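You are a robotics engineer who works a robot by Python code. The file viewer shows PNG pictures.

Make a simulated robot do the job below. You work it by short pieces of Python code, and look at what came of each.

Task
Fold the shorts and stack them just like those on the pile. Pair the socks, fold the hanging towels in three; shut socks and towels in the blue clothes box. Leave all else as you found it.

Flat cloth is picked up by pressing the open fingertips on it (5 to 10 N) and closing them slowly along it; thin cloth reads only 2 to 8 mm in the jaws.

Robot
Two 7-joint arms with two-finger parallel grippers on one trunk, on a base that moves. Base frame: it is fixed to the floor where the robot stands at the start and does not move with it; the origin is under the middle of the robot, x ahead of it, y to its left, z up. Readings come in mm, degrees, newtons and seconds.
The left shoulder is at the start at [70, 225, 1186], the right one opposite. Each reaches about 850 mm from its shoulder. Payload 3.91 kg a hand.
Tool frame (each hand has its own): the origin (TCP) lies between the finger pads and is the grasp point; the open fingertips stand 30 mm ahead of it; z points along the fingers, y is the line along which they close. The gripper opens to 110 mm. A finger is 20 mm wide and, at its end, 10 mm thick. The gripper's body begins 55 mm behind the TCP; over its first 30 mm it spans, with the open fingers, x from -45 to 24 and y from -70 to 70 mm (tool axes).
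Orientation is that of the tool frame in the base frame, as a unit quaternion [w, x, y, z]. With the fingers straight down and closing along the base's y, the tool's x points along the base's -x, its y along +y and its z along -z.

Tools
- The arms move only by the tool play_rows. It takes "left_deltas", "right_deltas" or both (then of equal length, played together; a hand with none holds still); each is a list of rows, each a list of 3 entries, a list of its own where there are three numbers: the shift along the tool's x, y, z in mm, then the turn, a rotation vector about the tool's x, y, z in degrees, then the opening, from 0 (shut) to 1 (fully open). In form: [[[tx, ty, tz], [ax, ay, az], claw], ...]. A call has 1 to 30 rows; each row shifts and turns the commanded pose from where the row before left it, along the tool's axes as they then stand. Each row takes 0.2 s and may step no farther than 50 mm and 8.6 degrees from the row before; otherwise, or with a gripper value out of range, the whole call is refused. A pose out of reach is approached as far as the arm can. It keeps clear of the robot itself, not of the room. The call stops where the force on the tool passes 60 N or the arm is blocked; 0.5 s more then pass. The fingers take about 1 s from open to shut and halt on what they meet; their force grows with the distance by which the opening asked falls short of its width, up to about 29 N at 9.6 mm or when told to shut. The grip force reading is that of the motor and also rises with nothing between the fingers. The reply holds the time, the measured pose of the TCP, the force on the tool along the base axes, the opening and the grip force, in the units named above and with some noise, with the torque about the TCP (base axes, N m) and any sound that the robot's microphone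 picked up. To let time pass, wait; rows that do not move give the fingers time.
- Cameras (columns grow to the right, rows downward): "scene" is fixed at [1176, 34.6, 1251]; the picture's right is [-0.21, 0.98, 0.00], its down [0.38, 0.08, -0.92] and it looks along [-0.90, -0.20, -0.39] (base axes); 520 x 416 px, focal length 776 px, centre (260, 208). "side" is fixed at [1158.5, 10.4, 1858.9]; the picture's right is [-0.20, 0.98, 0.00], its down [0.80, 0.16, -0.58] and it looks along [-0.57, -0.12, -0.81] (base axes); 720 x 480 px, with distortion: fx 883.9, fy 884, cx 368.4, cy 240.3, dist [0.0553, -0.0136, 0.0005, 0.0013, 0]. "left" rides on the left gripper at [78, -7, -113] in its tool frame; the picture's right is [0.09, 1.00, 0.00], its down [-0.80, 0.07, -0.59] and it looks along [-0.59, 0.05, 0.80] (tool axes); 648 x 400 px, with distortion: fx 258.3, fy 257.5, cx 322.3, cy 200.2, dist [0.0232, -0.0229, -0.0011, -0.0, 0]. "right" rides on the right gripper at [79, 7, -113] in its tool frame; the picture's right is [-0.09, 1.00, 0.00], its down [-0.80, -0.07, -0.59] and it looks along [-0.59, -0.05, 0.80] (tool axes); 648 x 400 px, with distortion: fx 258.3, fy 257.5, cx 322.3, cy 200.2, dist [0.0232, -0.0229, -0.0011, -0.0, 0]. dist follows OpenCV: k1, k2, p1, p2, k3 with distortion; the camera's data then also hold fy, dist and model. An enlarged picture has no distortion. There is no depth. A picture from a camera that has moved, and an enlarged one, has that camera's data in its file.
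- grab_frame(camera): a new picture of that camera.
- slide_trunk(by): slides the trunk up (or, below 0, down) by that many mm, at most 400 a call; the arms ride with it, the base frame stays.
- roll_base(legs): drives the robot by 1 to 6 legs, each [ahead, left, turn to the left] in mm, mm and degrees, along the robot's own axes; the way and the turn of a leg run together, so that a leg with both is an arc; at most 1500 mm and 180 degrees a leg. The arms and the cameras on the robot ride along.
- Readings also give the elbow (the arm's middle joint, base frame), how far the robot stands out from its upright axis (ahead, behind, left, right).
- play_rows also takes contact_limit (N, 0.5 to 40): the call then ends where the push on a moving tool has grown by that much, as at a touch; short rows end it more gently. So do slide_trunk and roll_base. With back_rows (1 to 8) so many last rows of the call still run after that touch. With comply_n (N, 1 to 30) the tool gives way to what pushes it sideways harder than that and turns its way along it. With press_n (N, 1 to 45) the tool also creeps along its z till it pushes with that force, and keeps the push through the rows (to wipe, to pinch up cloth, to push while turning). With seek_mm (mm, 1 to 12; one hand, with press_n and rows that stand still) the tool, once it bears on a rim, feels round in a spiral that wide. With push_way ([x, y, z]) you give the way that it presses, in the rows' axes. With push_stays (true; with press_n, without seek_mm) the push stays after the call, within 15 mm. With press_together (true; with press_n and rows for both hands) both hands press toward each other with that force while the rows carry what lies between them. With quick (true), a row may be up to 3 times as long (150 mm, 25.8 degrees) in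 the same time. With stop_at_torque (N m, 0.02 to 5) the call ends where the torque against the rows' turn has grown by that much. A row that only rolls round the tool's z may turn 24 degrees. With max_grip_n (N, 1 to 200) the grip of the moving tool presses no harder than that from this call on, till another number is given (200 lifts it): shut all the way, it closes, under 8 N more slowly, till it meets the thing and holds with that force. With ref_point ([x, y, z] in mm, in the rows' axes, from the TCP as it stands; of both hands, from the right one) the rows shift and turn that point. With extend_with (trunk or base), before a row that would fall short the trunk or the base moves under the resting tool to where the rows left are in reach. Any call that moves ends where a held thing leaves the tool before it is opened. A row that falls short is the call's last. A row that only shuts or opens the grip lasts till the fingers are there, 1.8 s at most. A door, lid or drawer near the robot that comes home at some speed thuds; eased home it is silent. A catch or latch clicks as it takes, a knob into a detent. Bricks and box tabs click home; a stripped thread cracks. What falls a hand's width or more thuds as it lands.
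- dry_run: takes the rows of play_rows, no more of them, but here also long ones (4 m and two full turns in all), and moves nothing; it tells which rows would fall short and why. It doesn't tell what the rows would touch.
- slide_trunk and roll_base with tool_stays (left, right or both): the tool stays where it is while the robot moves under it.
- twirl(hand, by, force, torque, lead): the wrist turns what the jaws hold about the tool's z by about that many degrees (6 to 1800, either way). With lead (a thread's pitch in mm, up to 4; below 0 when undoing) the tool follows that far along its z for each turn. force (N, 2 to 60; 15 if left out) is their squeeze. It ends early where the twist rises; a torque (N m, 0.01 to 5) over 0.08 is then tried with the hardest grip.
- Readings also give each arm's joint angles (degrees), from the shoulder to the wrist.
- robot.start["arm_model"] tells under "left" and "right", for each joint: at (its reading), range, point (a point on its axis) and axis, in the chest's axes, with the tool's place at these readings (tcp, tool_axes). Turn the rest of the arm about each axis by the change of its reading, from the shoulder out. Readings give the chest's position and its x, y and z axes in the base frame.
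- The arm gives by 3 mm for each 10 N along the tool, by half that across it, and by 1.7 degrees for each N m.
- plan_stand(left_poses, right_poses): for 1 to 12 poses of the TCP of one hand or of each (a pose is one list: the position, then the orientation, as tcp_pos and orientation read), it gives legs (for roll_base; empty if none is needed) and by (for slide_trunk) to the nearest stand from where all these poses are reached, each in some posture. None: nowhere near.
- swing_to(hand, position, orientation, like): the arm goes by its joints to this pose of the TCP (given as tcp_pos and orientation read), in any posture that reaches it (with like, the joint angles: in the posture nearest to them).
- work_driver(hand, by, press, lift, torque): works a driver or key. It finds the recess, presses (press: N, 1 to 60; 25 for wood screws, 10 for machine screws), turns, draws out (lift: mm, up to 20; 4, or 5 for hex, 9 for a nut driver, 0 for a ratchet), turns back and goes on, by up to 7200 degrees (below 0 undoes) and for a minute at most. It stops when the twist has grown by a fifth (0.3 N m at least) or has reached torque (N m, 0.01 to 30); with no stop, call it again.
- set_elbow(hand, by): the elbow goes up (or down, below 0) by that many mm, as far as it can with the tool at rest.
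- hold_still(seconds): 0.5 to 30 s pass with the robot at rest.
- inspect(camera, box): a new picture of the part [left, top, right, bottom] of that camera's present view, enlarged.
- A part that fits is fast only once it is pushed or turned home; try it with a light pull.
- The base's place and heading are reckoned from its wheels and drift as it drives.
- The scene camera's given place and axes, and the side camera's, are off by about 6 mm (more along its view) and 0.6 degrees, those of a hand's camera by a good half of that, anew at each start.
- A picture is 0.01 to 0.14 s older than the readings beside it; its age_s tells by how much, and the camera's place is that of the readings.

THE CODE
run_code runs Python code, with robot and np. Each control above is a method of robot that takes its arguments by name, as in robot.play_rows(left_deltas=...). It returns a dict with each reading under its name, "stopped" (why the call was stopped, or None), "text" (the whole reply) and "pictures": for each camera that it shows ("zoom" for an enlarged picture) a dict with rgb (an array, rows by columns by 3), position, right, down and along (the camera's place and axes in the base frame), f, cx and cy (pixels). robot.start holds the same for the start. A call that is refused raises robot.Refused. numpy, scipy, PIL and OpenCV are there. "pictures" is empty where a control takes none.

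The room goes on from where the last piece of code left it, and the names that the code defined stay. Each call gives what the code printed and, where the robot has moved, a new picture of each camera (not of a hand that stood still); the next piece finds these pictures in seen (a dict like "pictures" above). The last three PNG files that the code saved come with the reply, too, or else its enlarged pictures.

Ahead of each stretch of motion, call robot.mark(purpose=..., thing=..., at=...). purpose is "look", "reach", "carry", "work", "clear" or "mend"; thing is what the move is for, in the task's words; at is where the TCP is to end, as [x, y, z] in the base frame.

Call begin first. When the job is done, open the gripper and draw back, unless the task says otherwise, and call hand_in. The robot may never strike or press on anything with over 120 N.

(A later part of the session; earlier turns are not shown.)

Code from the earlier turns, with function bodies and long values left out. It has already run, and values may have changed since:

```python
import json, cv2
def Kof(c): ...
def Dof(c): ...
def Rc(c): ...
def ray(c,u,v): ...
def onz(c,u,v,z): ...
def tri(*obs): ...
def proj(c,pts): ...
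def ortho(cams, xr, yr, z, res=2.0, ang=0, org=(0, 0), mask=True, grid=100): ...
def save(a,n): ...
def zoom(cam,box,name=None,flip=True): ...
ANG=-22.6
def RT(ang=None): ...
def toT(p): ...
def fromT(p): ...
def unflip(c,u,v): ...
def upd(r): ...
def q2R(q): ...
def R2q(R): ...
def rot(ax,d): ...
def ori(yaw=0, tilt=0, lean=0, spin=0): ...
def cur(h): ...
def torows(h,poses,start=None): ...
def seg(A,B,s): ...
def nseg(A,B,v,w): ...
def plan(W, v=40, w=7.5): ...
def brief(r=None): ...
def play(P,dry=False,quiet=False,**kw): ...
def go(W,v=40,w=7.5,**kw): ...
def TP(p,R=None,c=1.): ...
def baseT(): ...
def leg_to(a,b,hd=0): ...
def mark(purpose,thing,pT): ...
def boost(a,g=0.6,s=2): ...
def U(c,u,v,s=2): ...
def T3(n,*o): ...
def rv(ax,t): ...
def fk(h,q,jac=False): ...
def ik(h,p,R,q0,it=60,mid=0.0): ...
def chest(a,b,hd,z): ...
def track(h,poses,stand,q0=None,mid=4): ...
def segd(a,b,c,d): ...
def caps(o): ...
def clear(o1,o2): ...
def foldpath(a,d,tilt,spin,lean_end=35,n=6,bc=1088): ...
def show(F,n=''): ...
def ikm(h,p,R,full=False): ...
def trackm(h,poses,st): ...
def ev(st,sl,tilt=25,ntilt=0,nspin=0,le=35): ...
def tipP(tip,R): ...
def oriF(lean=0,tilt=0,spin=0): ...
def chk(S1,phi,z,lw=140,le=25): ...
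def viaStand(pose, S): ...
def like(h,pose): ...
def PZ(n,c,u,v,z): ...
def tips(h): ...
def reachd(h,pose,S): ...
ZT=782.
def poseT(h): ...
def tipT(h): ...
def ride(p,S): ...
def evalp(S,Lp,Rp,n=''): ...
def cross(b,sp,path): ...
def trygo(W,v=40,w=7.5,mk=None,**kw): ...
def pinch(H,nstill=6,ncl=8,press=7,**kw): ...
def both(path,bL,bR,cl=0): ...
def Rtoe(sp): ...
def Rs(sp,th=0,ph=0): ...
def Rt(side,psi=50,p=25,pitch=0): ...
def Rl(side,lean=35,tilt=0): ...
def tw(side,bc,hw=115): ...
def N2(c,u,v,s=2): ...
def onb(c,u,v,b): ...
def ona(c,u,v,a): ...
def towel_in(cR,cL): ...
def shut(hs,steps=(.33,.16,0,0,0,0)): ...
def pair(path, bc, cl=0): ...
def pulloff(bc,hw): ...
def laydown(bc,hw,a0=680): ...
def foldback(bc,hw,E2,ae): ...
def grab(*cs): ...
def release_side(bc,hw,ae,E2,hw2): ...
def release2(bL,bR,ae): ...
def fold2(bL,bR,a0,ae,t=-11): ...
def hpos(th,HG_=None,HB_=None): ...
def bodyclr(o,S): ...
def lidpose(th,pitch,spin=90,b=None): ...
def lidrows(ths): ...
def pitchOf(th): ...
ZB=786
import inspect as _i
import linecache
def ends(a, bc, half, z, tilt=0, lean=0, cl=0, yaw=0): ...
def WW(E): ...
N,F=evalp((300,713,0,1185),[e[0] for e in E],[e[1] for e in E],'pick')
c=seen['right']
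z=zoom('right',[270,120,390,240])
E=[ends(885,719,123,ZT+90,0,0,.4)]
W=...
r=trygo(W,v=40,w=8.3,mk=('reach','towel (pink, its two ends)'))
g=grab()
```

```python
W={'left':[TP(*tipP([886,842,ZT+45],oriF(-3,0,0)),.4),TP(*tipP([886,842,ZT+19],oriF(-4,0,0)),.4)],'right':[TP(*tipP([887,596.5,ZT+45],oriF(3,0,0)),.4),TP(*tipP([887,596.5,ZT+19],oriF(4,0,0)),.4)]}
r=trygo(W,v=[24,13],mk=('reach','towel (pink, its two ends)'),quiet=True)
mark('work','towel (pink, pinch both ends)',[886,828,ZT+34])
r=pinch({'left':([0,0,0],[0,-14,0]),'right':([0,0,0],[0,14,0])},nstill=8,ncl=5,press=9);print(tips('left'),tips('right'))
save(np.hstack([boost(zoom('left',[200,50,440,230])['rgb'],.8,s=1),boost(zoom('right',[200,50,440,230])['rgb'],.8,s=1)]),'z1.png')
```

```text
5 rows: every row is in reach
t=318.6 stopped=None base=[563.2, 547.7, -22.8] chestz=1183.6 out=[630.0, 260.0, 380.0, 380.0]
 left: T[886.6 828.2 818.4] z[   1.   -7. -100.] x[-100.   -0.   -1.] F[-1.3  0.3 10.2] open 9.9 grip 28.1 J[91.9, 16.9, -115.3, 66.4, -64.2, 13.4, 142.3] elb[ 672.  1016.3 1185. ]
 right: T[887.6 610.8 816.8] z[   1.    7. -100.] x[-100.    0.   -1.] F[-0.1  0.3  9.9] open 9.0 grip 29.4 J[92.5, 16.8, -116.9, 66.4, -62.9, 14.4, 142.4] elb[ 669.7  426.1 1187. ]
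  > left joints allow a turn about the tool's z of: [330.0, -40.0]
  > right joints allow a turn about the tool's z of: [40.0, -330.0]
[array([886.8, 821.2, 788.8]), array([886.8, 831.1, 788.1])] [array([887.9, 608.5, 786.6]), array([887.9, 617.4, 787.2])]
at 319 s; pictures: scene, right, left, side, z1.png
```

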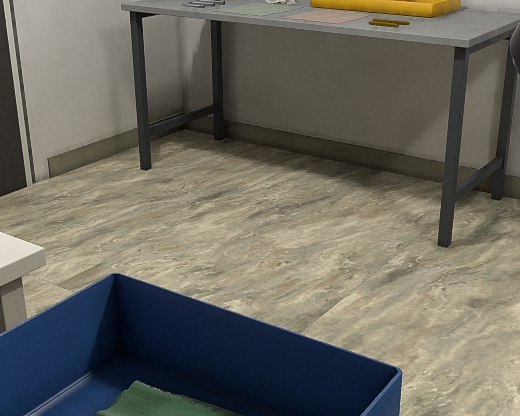

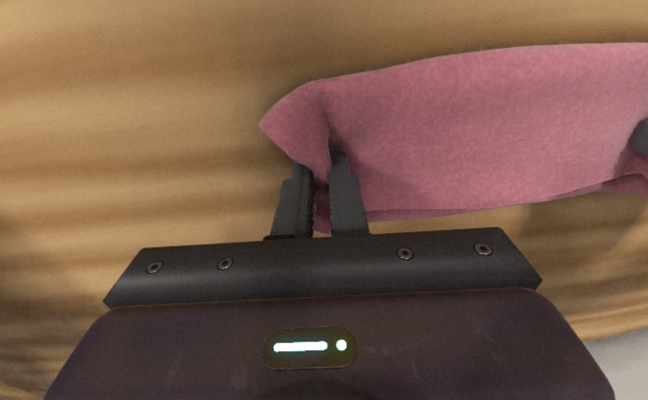

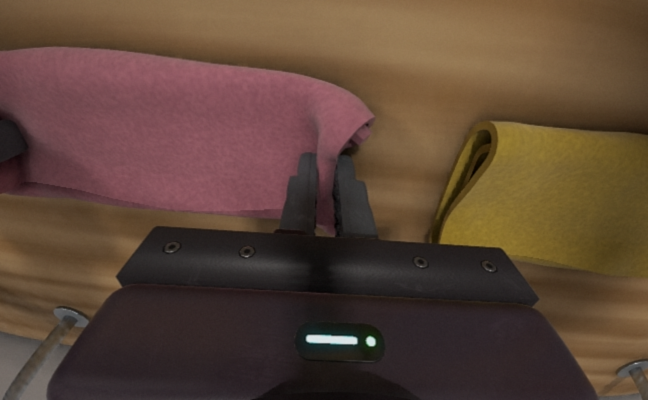

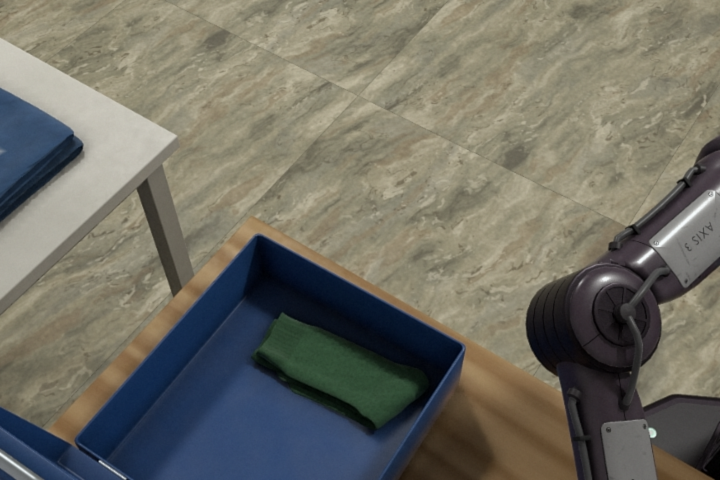

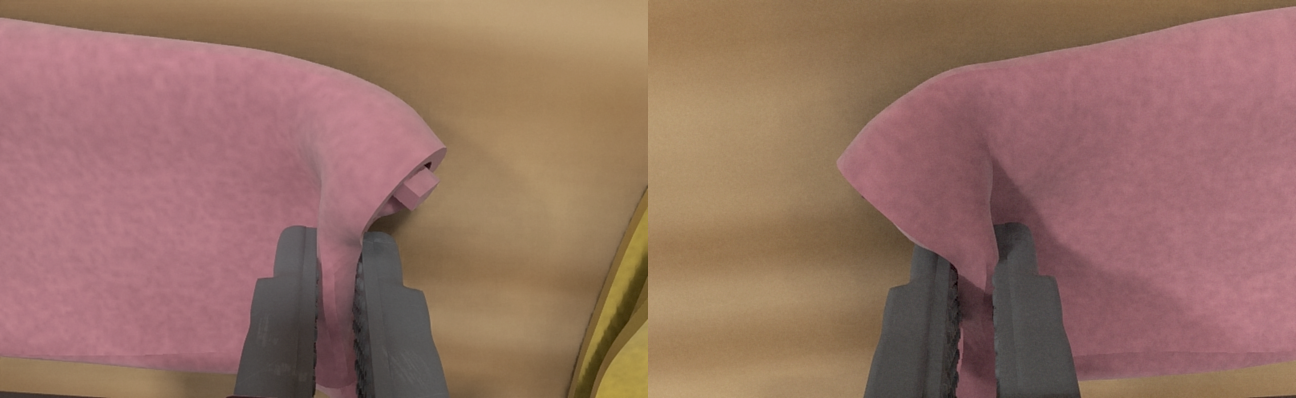

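```python
E=[ends(886,719.5,104,ZT+22,0,4),ends(880,719.5,102,ZT+80,1,5),ends(858,719.5,102,968,4,6)]
r=trygo(WW(E),v=[9,20,30],mk=('carry','towel (pink, into the blue box)'))
save(np.hstack([boost(zoom('left',[0,20,420,250])['rgb'],.8,s=1),boost(zoom('right',[228,20,648,250])['rgb'],.8,s=1)]),'z1.png')
```

```text
9 rows: every row is in reach
t=321.6 stopped=None base=[563.2, 547.7, -22.8] chestz=1184.2 out=[590.0, 260.0, 420.0, 420.0]
 left: T[855.3 826.9 992.9] z[  6. -10. -99.] x[-100.   -0.   -6.] F[ 1.  -0.8  0.9] open 9.3 grip 25.6 J[113.7, 26.8, -111.1, 88.1, -73.2, 20.8, 152.1] elb[ 635.5 1065.  1289. ]
 right: T[855.9 613.9 993.7] z[  7.  10. -99.] x[-100.    0.   -7.] F[-0.8  2.3 -1.9] open 9.0 grip 28.6 J[113.5, 27.0, -110.8, 88.0, -73.5, 20.3, 151.5] elb[ 632.7  377.1 1288. ]
  > left joints allow a turn about the tool's z of: [340.0, -20.0]
  > right joints allow a turn about the tool's z of: [20.0, -340.0]
at 322 s; pictures: scene, right, left, side, z1.png
```

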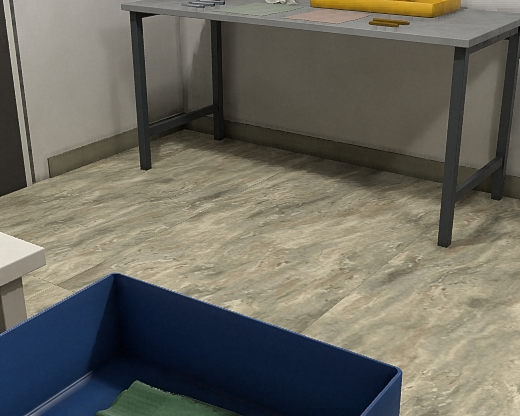

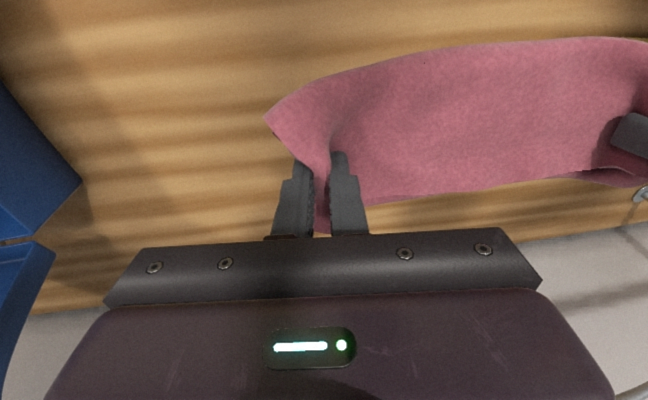

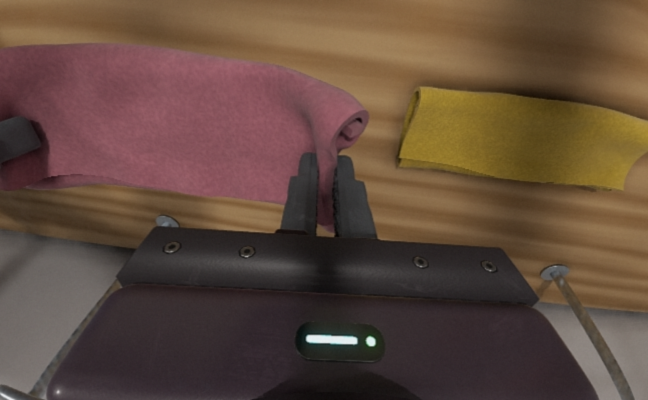

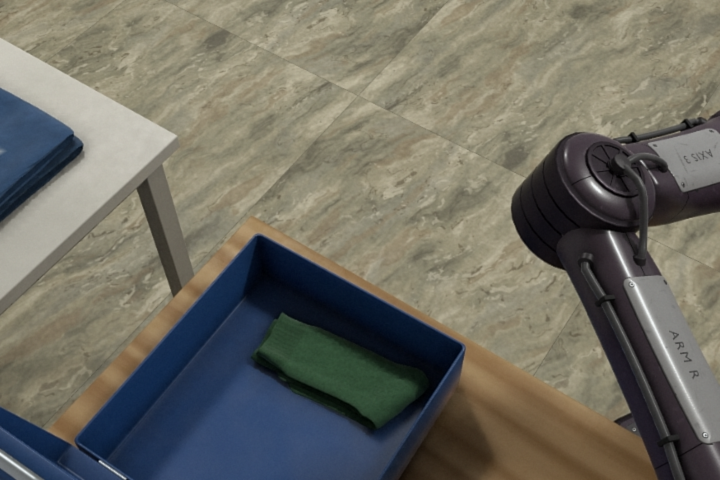

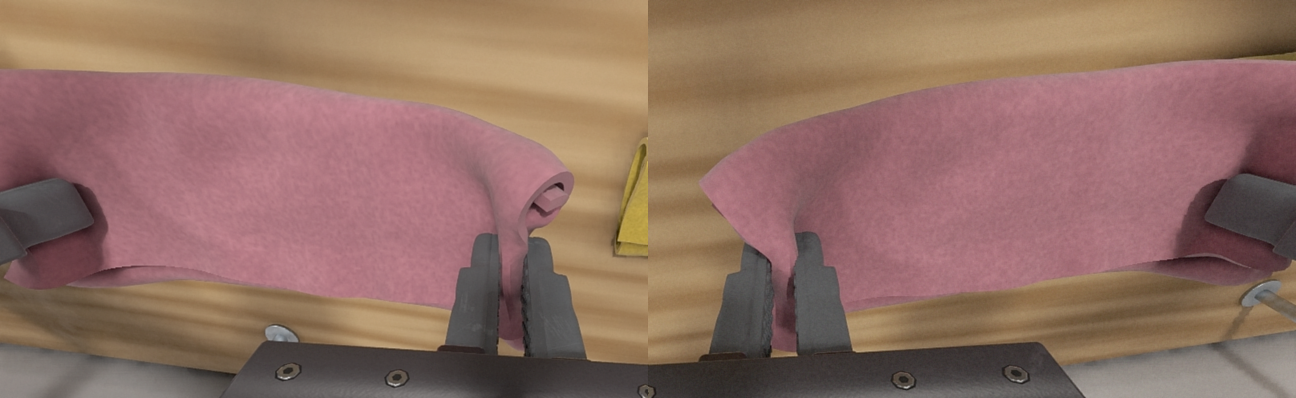

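```python
mark('carry','towel (pink, into the blue box)',[820,121,993])
r=upd(robot.roll_base(legs=[leg_to(270,110,1)]));brief(r);print(baseT())
g=grab()
save(np.hstack([ortho([g['left']],(560,1020),(60,340),883,.7,ang=ANG,grid=50),ortho([g['right']],(560,1020),(-100,180),883,.7,ang=ANG,grid=50)]),'o.png')
```

```text
t=325.6 stopped=None base=[287.4, -5.0, -21.3] chestz=1184.3 out=[590.0, 260.0, 420.0, 420.0]
 left: T[810.  225.4 993.4] z[  7. -10. -99.] x[-100.   -4.   -7.] F[-0.5 -1.  -0.6] open 9.3 grip 26.5 J[113.6, 27.1, -110.9, 88.5, -73.1, 20.5, 152.7] elb[ 583.8  460.7 1288. ]
 right: T[816.9  12.1 993.2] z[  7.  10. -99.] x[-100.   -2.   -7.] F[ 0.4  2.3 -1.6] open 9.0 grip 29.2 J[113.5, 27.0, -110.8, 88.0, -73.5, 20.3, 151.5] elb[ 600.1 -229.  1288. ]
(array([267.3, 105.8]), 1.3000000000000007)
at 326 s; pictures: scene, right, left, side, o.png
```

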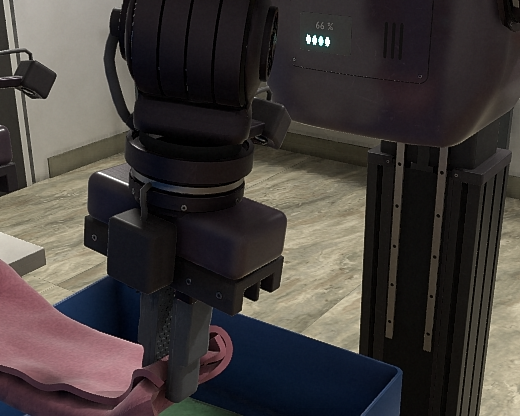

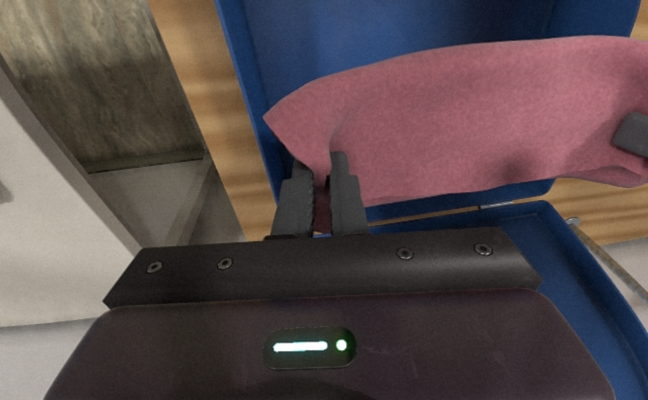

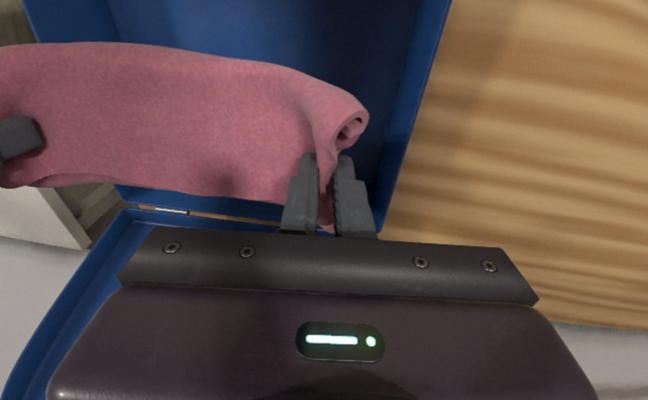

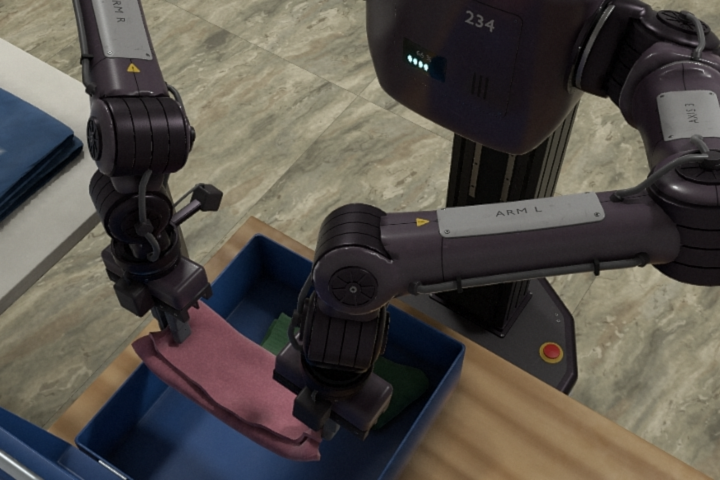

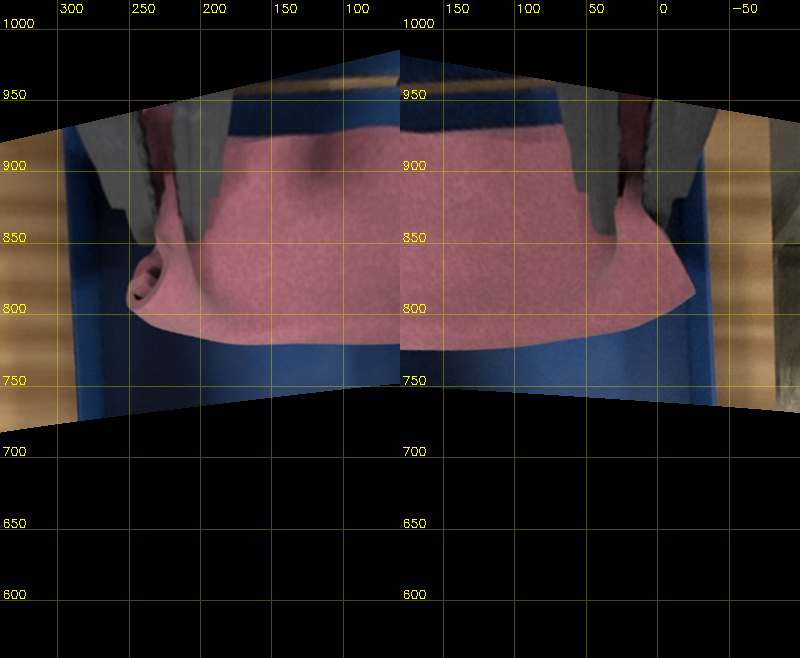

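```python
yb=2.7
def bc(a): return 130+(a-892)*np.tan(np.radians(yb))
E=[ends(868,bc(868),102,935,3,5,0,2.3),ends(890,bc(890),103,875,2,3,0,yb),ends(892,bc(892),104,ZB+45,1,1,0,yb),ends(892,bc(892),106.5,ZB+23,0,0,0,yb)]
r=trygo(WW(E),v=[22,22,15,8],mk=('carry','towel (pink, into the blue box)'))
print(tipT('left'),tipT('right'))
```

```text
12 rows: every row is in reach
t=329.0 stopped=None base=[287.3, -5.1, -21.3] chestz=1184.0 out=[680.0, 260.0, 320.0, 300.0]
 left: T[887.8 235.8 839. ] z[   1.   -0. -100.] x[-100.   -5.   -0.] F[ 0.3 -2.  -0.3] open 9.3 grip 26.1 J[94.8, 6.6, -123.9, 50.6, -65.3, 24.1, 139.6] elb[ 630.5  358.9 1198. ]
 right: T[896.4  23.9 838.5] z[   0.    0. -100.] x[-100.   -5.   -0.] F[ 0.7  4.  -0.2] open 8.7 grip 28.7 J[94.0, 2.9, -124.9, 46.3, -65.8, 26.1, 136.6] elb[ 642.6 -107.3 1194. ]
  > left joints allow a turn about the tool's z of: [330.0, -50.0]
  > right joints allow a turn about the tool's z of: [60.0, -320.0]
[887.9 235.6 809. ] [896.5  24.  808.5]
at 329 s; pictures: scene, right, left, side
```

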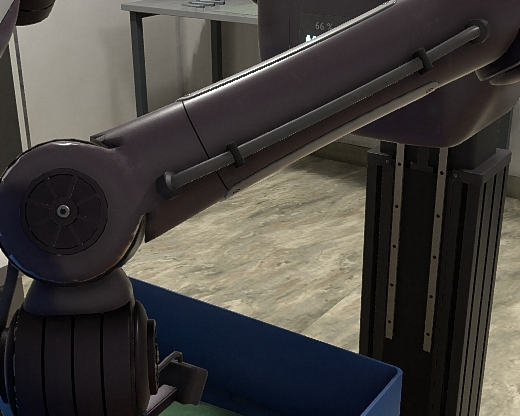

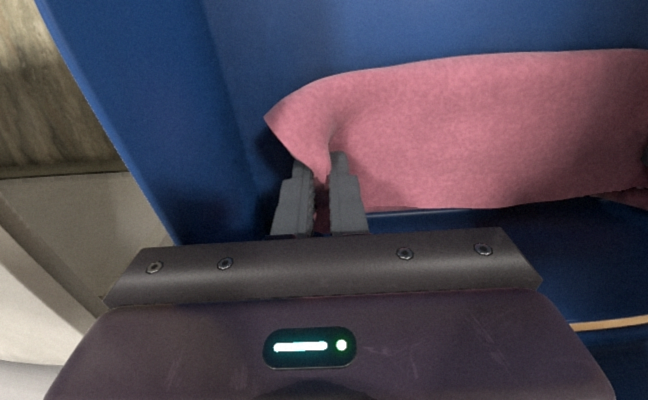

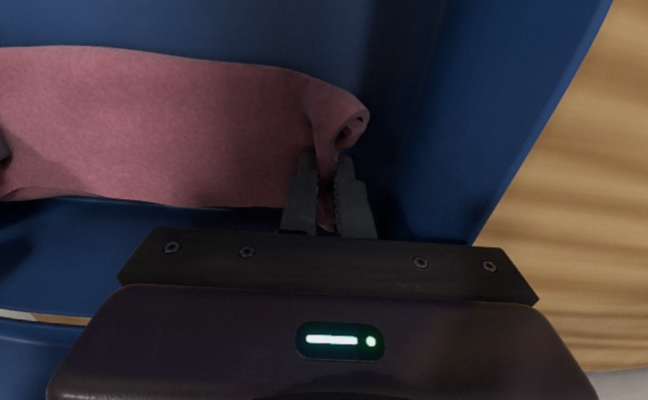

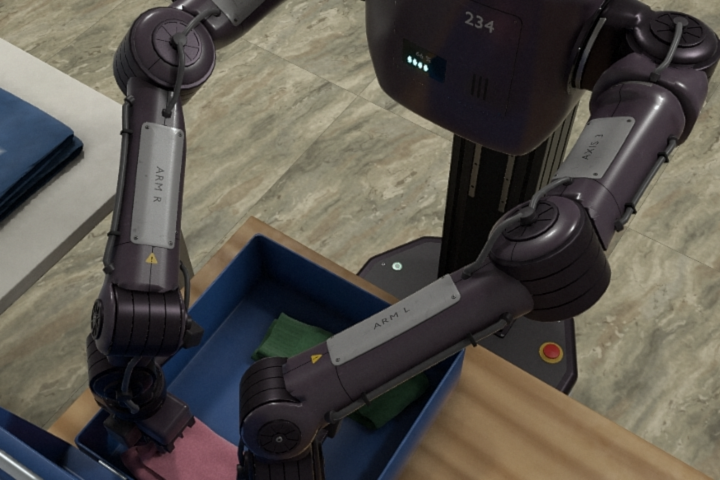

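```python
def relE(a,zz=ZB+23):
    return [ends(a,bc(a),h_,zz+dz,0,0,c_,yb) for h_,dz,c_ in[(106.5,0,.14),(108,0,.24),(112,0,.33),(117,0,.36),(121,0,.36),(122,2,.36),(122,12,.36),(122,30,.36),(122,55,.38)]]
r=trygo(WW(relE(892)),v=40,mk=('clear','towel (pink)'))
g=grab()
save(np.hstack([boost(g['left']['rgb'],.7,1),boost(g['right']['rgb'],.7,1)]),'z1.png')
```

```text
9 rows: every row is in reach
t=332.1 stopped=None base=[287.3, -5.1, -21.3] chestz=1184.0 out=[680.0, 260.0, 340.0, 320.0]
 left: T[886.7 251.5 894.2] z[  -0.    0. -100.] x[-100.   -5.    0.] F[ 0.8  0.9 -0.2] open 42.6 grip 0.1 J[100.7, 9.8, -121.7, 54.2, -71.3, 25.7, 137.2] elb[ 625.8  375.3 1229. ]
 right: T[897.6   7.4 893.9] z[  -0.   -0. -100.] x[-100.   -5.    0.] F[-0.5  2.4 -1. ] open 42.3 grip 0.1 J[100.1, 6.6, -122.4, 50.7, -71.3, 27.0, 134.5] elb[ 639.5 -125.9 1226. ]
  > left joints allow a turn about the tool's z of: [320.0, -40.0]
  > right joints allow a turn about the tool's z of: [50.0, -320.0]
at 332 s; pictures: scene, right, left, side, z1.png
```

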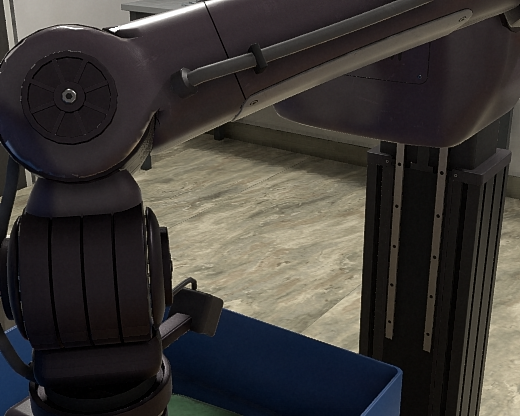

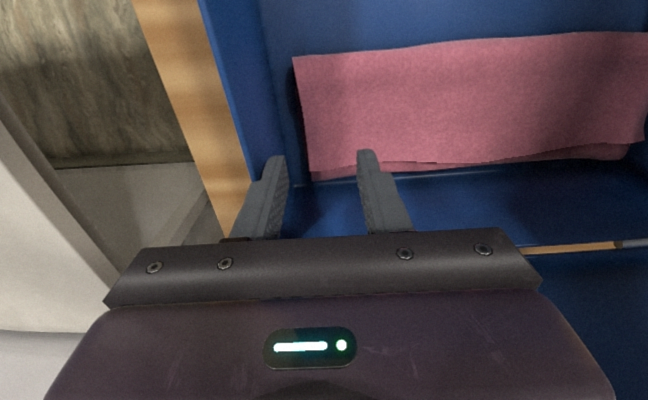

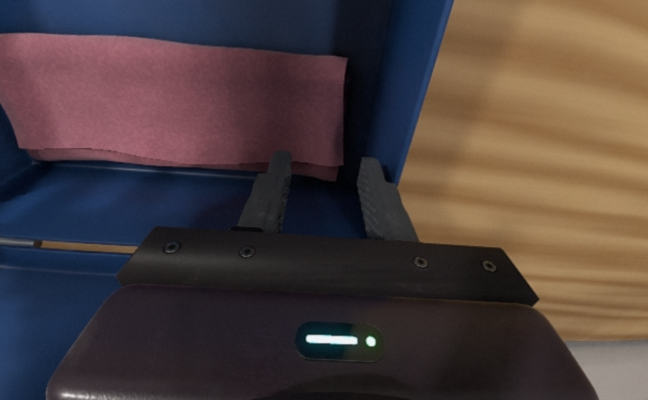

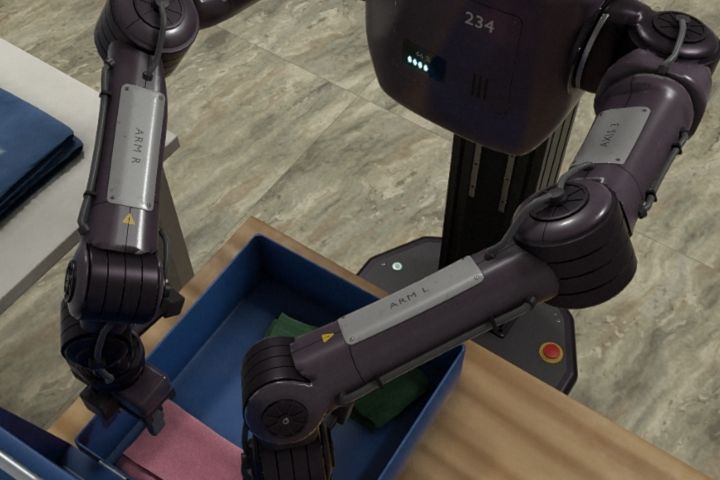

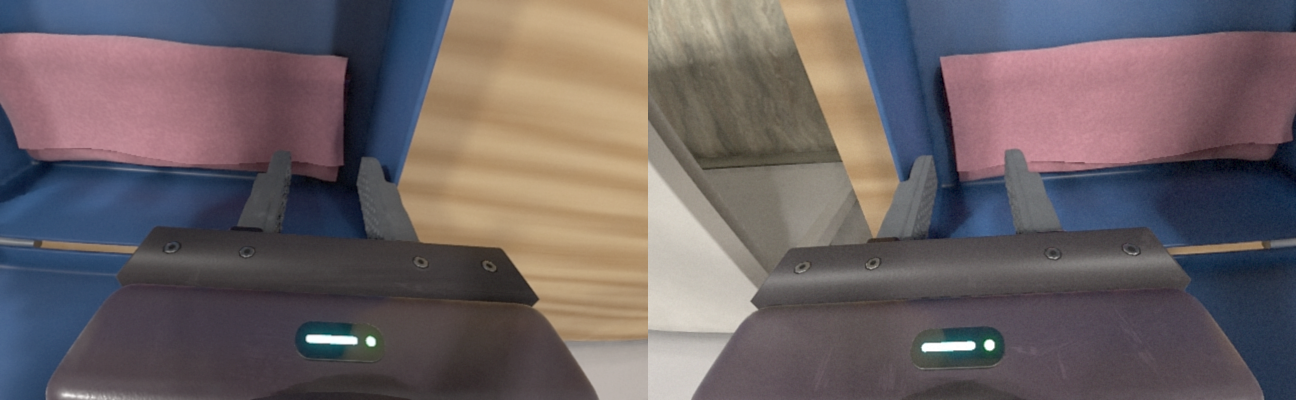

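```python
gP=g
o=np.hstack([ortho([g['left']],(780,980),(100,320),ZB+10,.4,ang=ANG,grid=20),ortho([g['right']],(780,980),(-60,160),ZB+10,.4,ang=ANG,grid=20)])
(a0,b0),h0=baseT()
E=[ends(882,b0+(882-a0)*np.tan(np.radians(h0))+8,122,900,0,0,.4,2.2),ends(850,b0+(850-a0)*np.tan(np.radians(h0)),122,930,0,0,.4,h0)]
r=trygo(WW(E),v=24,mk=('clear','towel (pink)'),quiet=True)
mark('reach','towel (yellow)',[890,1045,960])
r=upd(robot.roll_base(legs=[leg_to(296,1038,0)]));brief(r);print(baseT())
g=grab()
save(o,'o0.png')
save(np.hstack([ortho([g['left']],(800,980),(1090,1250),ZT+8,.3,ang=ANG,grid=20),ortho([g['right']],(800,980),(850,1010),ZT+8,.3,ang=ANG,grid=20)]),'o.png')
```

```text
4 rows: every row is in reach
t=338.7 stopped=None base=[682.0, 869.0, -22.4] chestz=1184.0 out=[640.0, 260.0, 370.0, 380.0]
 left: T[ 881.  1183.6  959.7] z[   0.    1. -100.] x[-100.   -1.   -0.] F[ 0.7  1.4 -0.5] open 42.6 grip 0.0 J[110.0, 16.5, -117.2, 71.3, -75.9, 24.3, 143.4] elb[ 645.  1357.1 1276. ]
 right: T[882.2 939.5 960. ] z[  -0.    0. -100.] x[-100.   -1.    0.] F[-0.2  1.2 -1.1] open 42.3 grip 0.0 J[111.0, 17.0, -119.0, 72.1, -74.4, 25.9, 143.5] elb[ 645.8  767.1 1280. ]
(array([ 295.7, 1064.4]), 0.20000000000000284)
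at 339 s; pictures: scene, right, left, side, o0.png, o.png
```

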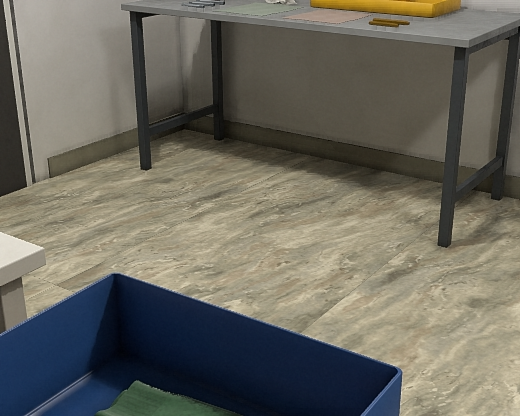

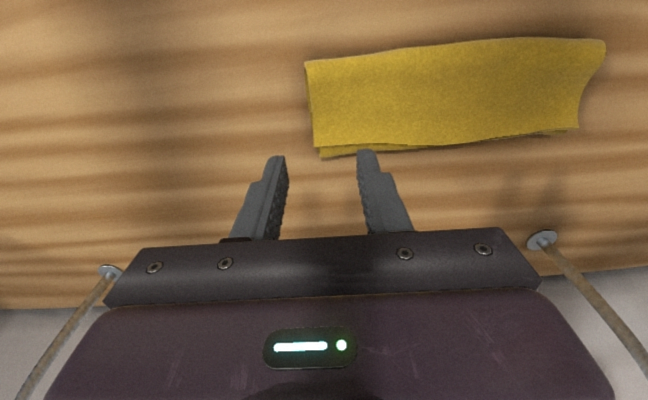

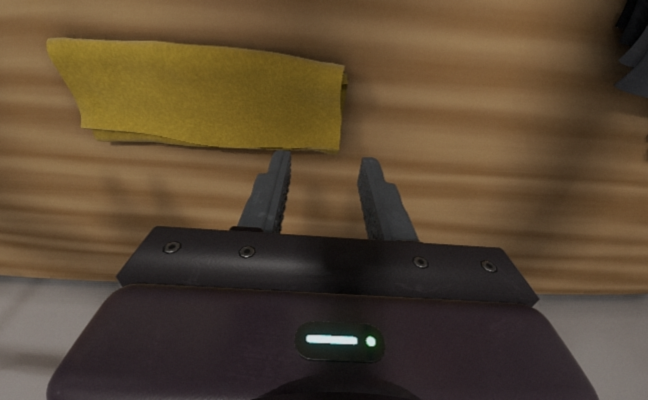

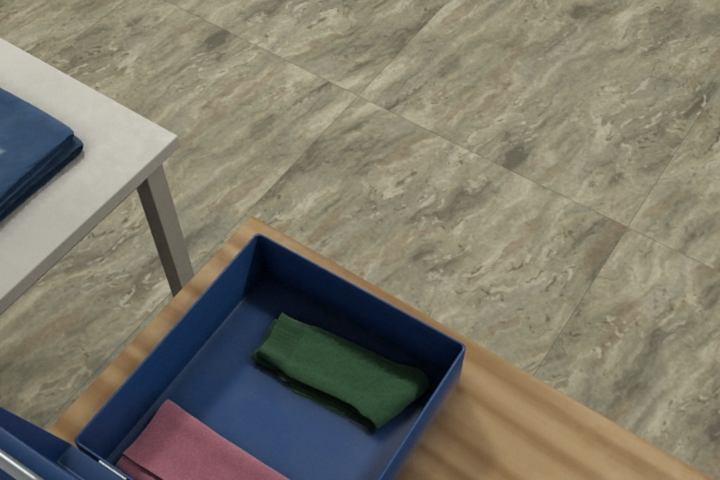

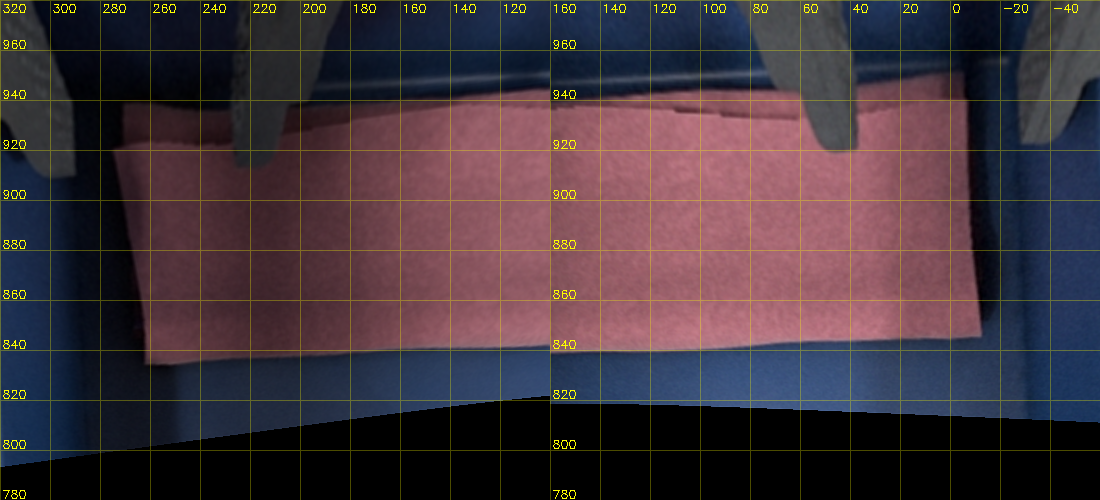

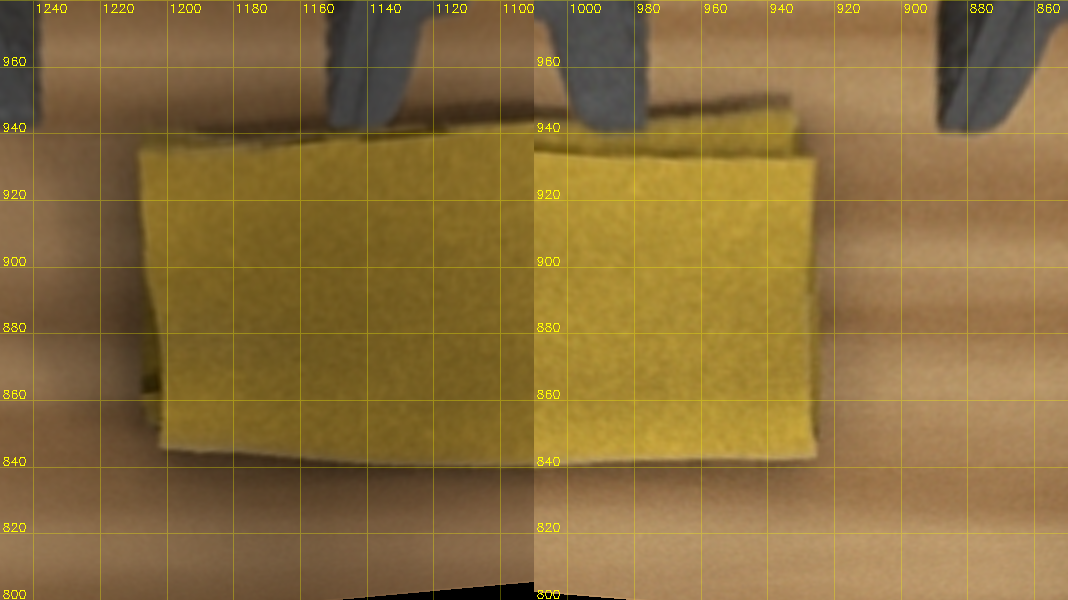

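```python
W={'left':[TP(*tipP([891,1189,ZT+55],oriF(-3,0,0)),.4),TP(*tipP([892,1189.3,ZT+19],oriF(-4,0,0)),.4)],'right':[TP(*tipP([892,942.5,ZT+55],oriF(3,0,0)),.4),TP(*tipP([893,942.7,ZT+19],oriF(4,0,0)),.4)]}
r=trygo(W,v=[25,13],mk=('reach','towel (yellow, its two ends)'),quiet=True)
mark('work','towel (yellow, pinch both ends)',[892,1175,ZT+35])
r=pinch({'left':([0,0,0],[0,-14,0]),'right':([0,0,0],[0,14,0])},nstill=8,ncl=5,press=9);print(tips('left'),tips('right'))
save(np.hstack([boost(zoom('left',[200,50,440,230])['rgb'],.8,s=1),boost(zoom('right',[200,50,440,230])['rgb'],.8,s=1)]),'z1.png')
```

```text
7 rows: every row is in reach
t=344.8 stopped=None base=[682.1, 869.3, -22.4] chestz=1183.7 out=[650.0, 260.0, 360.0, 360.0]
 left: T[ 892.  1177.4  817.4] z[  -0.   -8. -100.] x[-100.    0.    0.] F[-0.4  1.1  8.9] open 10.4 grip 27.2 J[92.9, 14.0, -119.6, 60.9, -62.0, 18.7, 140.5] elb[ 662.1 1344.7 1189. ]
 right: T[894.8 958.7 817.3] z[   1.    8. -100.] x[-100.   -0.   -1.] F[ 0.7 -0.4  9.4] open 8.7 grip 24.3 J[93.5, 13.1, -121.0, 61.2, -60.5, 19.3, 142.4] elb[ 666.5  787.6 1192. ]
  > left joints allow a turn about the tool's z of: [330.0, -40.0]
  > right joints allow a turn about the tool's z of: [40.0, -330.0]
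[array([ 892. , 1170. ,  787.9]), array([ 892. , 1180.3,  787.1])] [array([895.1, 956.6, 787.1]), array([895.1, 965.3, 787.7])]
at 345 s; pictures: scene, right, left, side, z1.png
```

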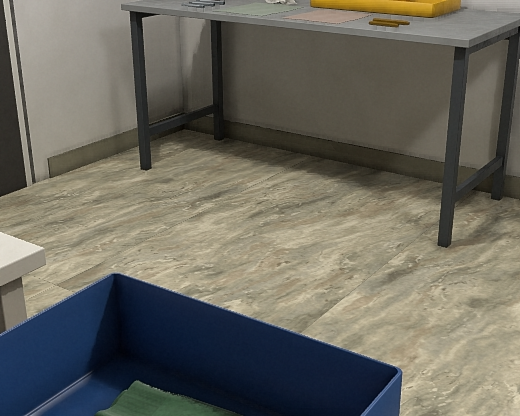

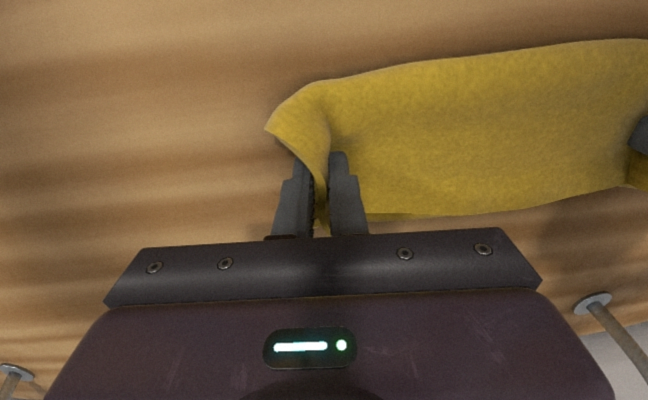

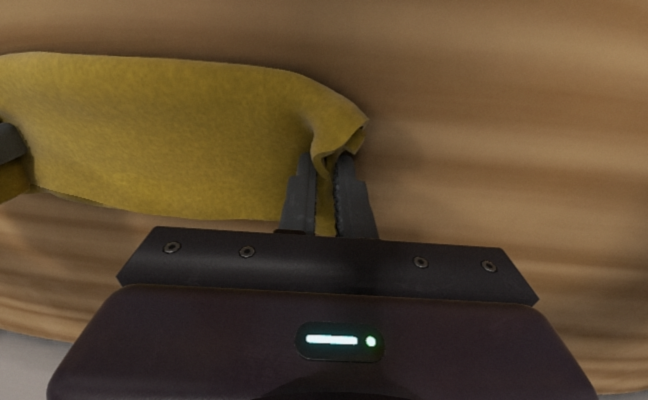

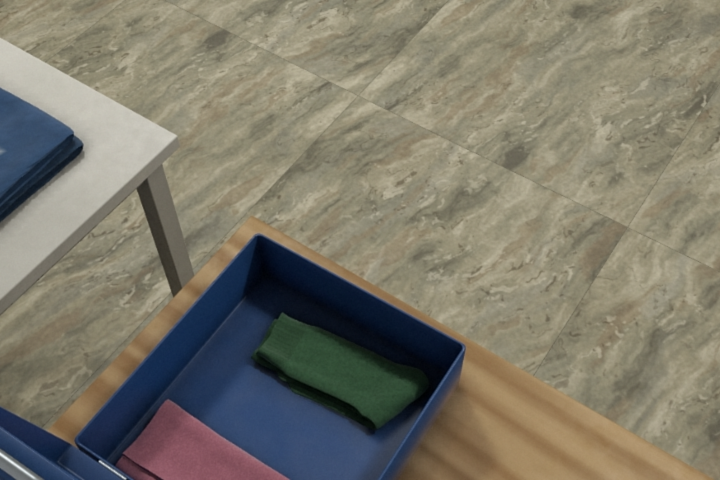

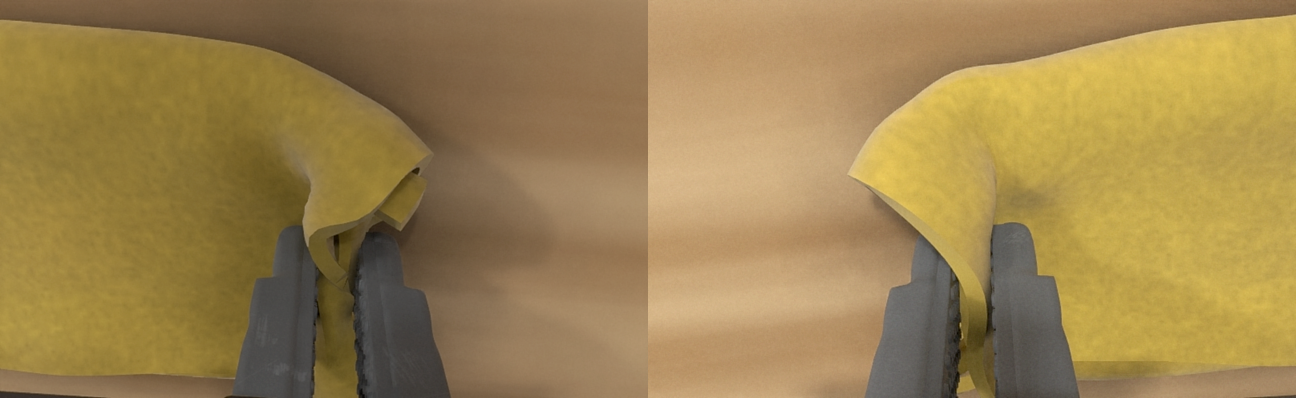

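```python
E=[ends(893,1068,104.5,ZT+22,0,4),ends(878,1067,102.5,ZT+80,1,5),ends(830,1062,102.5,962,4,6)]
r=trygo(WW(E),v=[9,20,30],mk=('carry','towel (yellow, into the blue box)'))
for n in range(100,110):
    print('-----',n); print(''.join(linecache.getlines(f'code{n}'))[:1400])
```

```text
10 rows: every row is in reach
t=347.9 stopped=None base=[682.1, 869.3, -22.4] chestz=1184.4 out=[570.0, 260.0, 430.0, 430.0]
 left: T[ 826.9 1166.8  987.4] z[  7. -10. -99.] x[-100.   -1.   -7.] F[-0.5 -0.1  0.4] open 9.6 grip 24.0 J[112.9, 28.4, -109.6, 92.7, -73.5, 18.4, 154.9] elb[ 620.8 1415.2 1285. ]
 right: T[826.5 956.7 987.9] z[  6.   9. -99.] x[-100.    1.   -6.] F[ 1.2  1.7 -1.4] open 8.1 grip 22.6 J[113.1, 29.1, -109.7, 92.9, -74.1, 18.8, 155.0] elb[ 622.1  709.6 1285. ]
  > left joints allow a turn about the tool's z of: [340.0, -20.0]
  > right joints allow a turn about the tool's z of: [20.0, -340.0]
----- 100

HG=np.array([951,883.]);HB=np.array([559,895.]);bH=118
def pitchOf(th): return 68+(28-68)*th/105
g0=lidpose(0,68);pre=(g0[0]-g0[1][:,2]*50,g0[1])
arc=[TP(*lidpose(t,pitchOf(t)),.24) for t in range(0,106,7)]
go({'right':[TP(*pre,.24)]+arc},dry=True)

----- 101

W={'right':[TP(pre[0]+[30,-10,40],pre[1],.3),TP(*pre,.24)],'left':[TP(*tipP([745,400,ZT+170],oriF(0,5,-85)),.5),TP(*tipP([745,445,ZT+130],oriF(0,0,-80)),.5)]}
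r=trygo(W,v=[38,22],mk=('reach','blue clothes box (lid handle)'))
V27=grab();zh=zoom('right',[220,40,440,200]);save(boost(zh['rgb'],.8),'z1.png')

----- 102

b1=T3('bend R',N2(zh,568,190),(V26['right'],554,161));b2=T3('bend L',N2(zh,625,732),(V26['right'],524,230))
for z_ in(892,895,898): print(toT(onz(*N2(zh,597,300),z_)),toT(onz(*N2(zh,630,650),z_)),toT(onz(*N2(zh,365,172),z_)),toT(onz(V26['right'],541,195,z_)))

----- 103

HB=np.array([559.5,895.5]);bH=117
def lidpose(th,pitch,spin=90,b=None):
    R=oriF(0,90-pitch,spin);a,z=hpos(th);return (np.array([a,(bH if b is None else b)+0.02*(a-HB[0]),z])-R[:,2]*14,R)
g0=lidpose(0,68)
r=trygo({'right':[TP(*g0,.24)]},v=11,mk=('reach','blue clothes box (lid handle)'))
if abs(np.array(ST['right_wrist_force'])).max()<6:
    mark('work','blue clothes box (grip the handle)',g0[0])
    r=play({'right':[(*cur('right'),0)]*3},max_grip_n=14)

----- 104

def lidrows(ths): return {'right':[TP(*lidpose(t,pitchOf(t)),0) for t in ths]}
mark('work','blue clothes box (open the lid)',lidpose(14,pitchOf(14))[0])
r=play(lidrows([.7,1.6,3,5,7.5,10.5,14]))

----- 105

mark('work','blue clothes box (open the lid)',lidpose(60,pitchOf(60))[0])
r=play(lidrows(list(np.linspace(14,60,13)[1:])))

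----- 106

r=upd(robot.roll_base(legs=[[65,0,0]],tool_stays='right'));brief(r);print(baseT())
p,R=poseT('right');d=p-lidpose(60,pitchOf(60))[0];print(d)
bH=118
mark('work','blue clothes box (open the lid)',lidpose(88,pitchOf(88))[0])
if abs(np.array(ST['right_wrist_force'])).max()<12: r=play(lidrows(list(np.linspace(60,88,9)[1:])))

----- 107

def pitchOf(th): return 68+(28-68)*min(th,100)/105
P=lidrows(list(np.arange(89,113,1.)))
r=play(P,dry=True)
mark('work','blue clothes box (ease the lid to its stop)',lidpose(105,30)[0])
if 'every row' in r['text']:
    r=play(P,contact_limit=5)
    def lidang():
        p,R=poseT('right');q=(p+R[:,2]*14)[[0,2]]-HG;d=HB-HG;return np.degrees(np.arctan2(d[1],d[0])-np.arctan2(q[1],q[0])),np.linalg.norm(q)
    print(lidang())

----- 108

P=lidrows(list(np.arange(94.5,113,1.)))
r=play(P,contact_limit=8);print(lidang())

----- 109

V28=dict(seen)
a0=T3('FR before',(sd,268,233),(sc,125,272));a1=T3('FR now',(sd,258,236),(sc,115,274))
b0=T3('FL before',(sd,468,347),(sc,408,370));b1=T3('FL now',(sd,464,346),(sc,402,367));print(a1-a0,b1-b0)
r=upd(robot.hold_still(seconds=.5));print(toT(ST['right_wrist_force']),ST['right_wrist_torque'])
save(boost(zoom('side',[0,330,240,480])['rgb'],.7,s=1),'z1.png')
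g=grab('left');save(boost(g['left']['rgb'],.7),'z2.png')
at 348 s; pictures: scene, right, left, side
```

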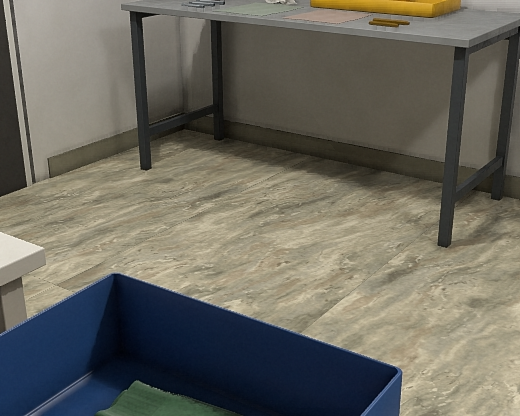

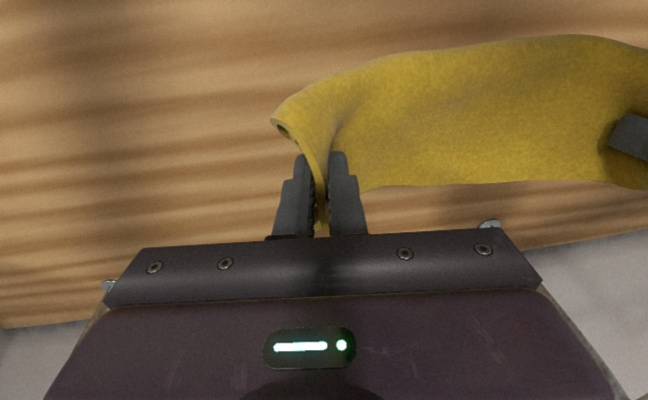

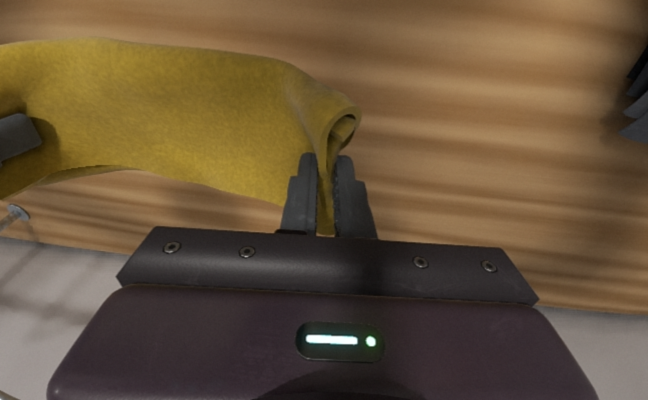

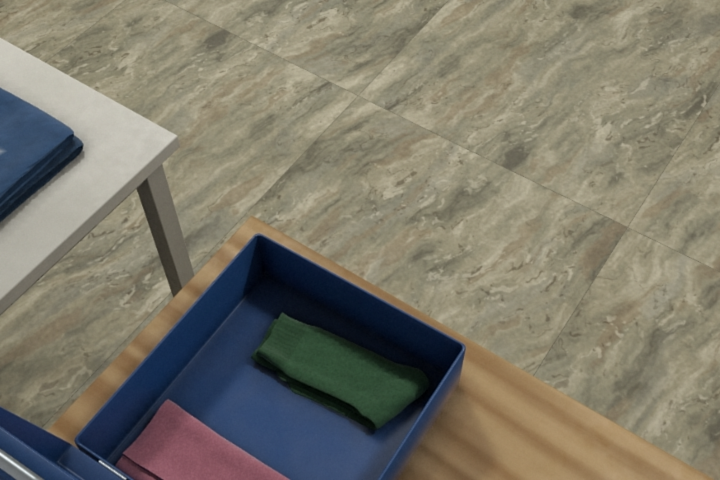

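```python
g=grab()
import matplotlib
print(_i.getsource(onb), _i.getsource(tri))
def ymask(c):
    h=cv2.cvtColor(cv2.GaussianBlur(c['rgb'],(3,3),0),cv2.COLOR_RGB2HSV);return (h[...,0]>=20)&(h[...,0]<=32)&(h[...,1]>150)
out=[]
for z_ in(950,930,910,890):
    A=ortho([g['left']],(740,940),(920,1200),z_,.8,ang=ANG,grid=0);B=ortho([g['right']],(740,940),(920,1200),z_,.8,ang=ANG,grid=0)
    f=lambda x:ymask({'rgb':x}).astype(np.uint8)*255
    out.append(np.dstack([f(A),f(B),f(B)]))
save(np.hstack(out),'o.png')
save(np.hstack([boost(zoom('left',[0,20,420,250])['rgb'],.8,s=1),boost(zoom('right',[228,20,648,250])['rgb'],.8,s=1)]),'z1.png')
```

```text
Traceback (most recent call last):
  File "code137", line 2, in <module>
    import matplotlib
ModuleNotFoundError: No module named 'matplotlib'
at 348 s; pictures: none, as the robot has not moved
```

```python
def ymask(c):
    h=cv2.cvtColor(cv2.GaussianBlur(c['rgb'],(3,3),0),cv2.COLOR_RGB2HSV);return (h[...,0]>=20)&(h[...,0]<=32)&(h[...,1]>150)
out=[]
for z_ in(950,930,910,890):
    A=ortho([g['left']],(740,940),(920,1200),z_,.8,ang=ANG,grid=0);B=ortho([g['right']],(740,940),(920,1200),z_,.8,ang=ANG,grid=0)
    f=lambda x:ymask({'rgb':x}).astype(np.uint8)*255
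    out.append(np.dstack([f(A),f(B),f(B)]))
save(np.hstack(out),'o.png')
save(np.hstack([boost(zoom('left',[0,20,420,250])['rgb'],.8,s=1),boost(zoom('right',[228,20,648,250])['rgb'],.8,s=1)]),'z1.png')
```

```text
at 348 s; pictures: o.png, z1.png
```

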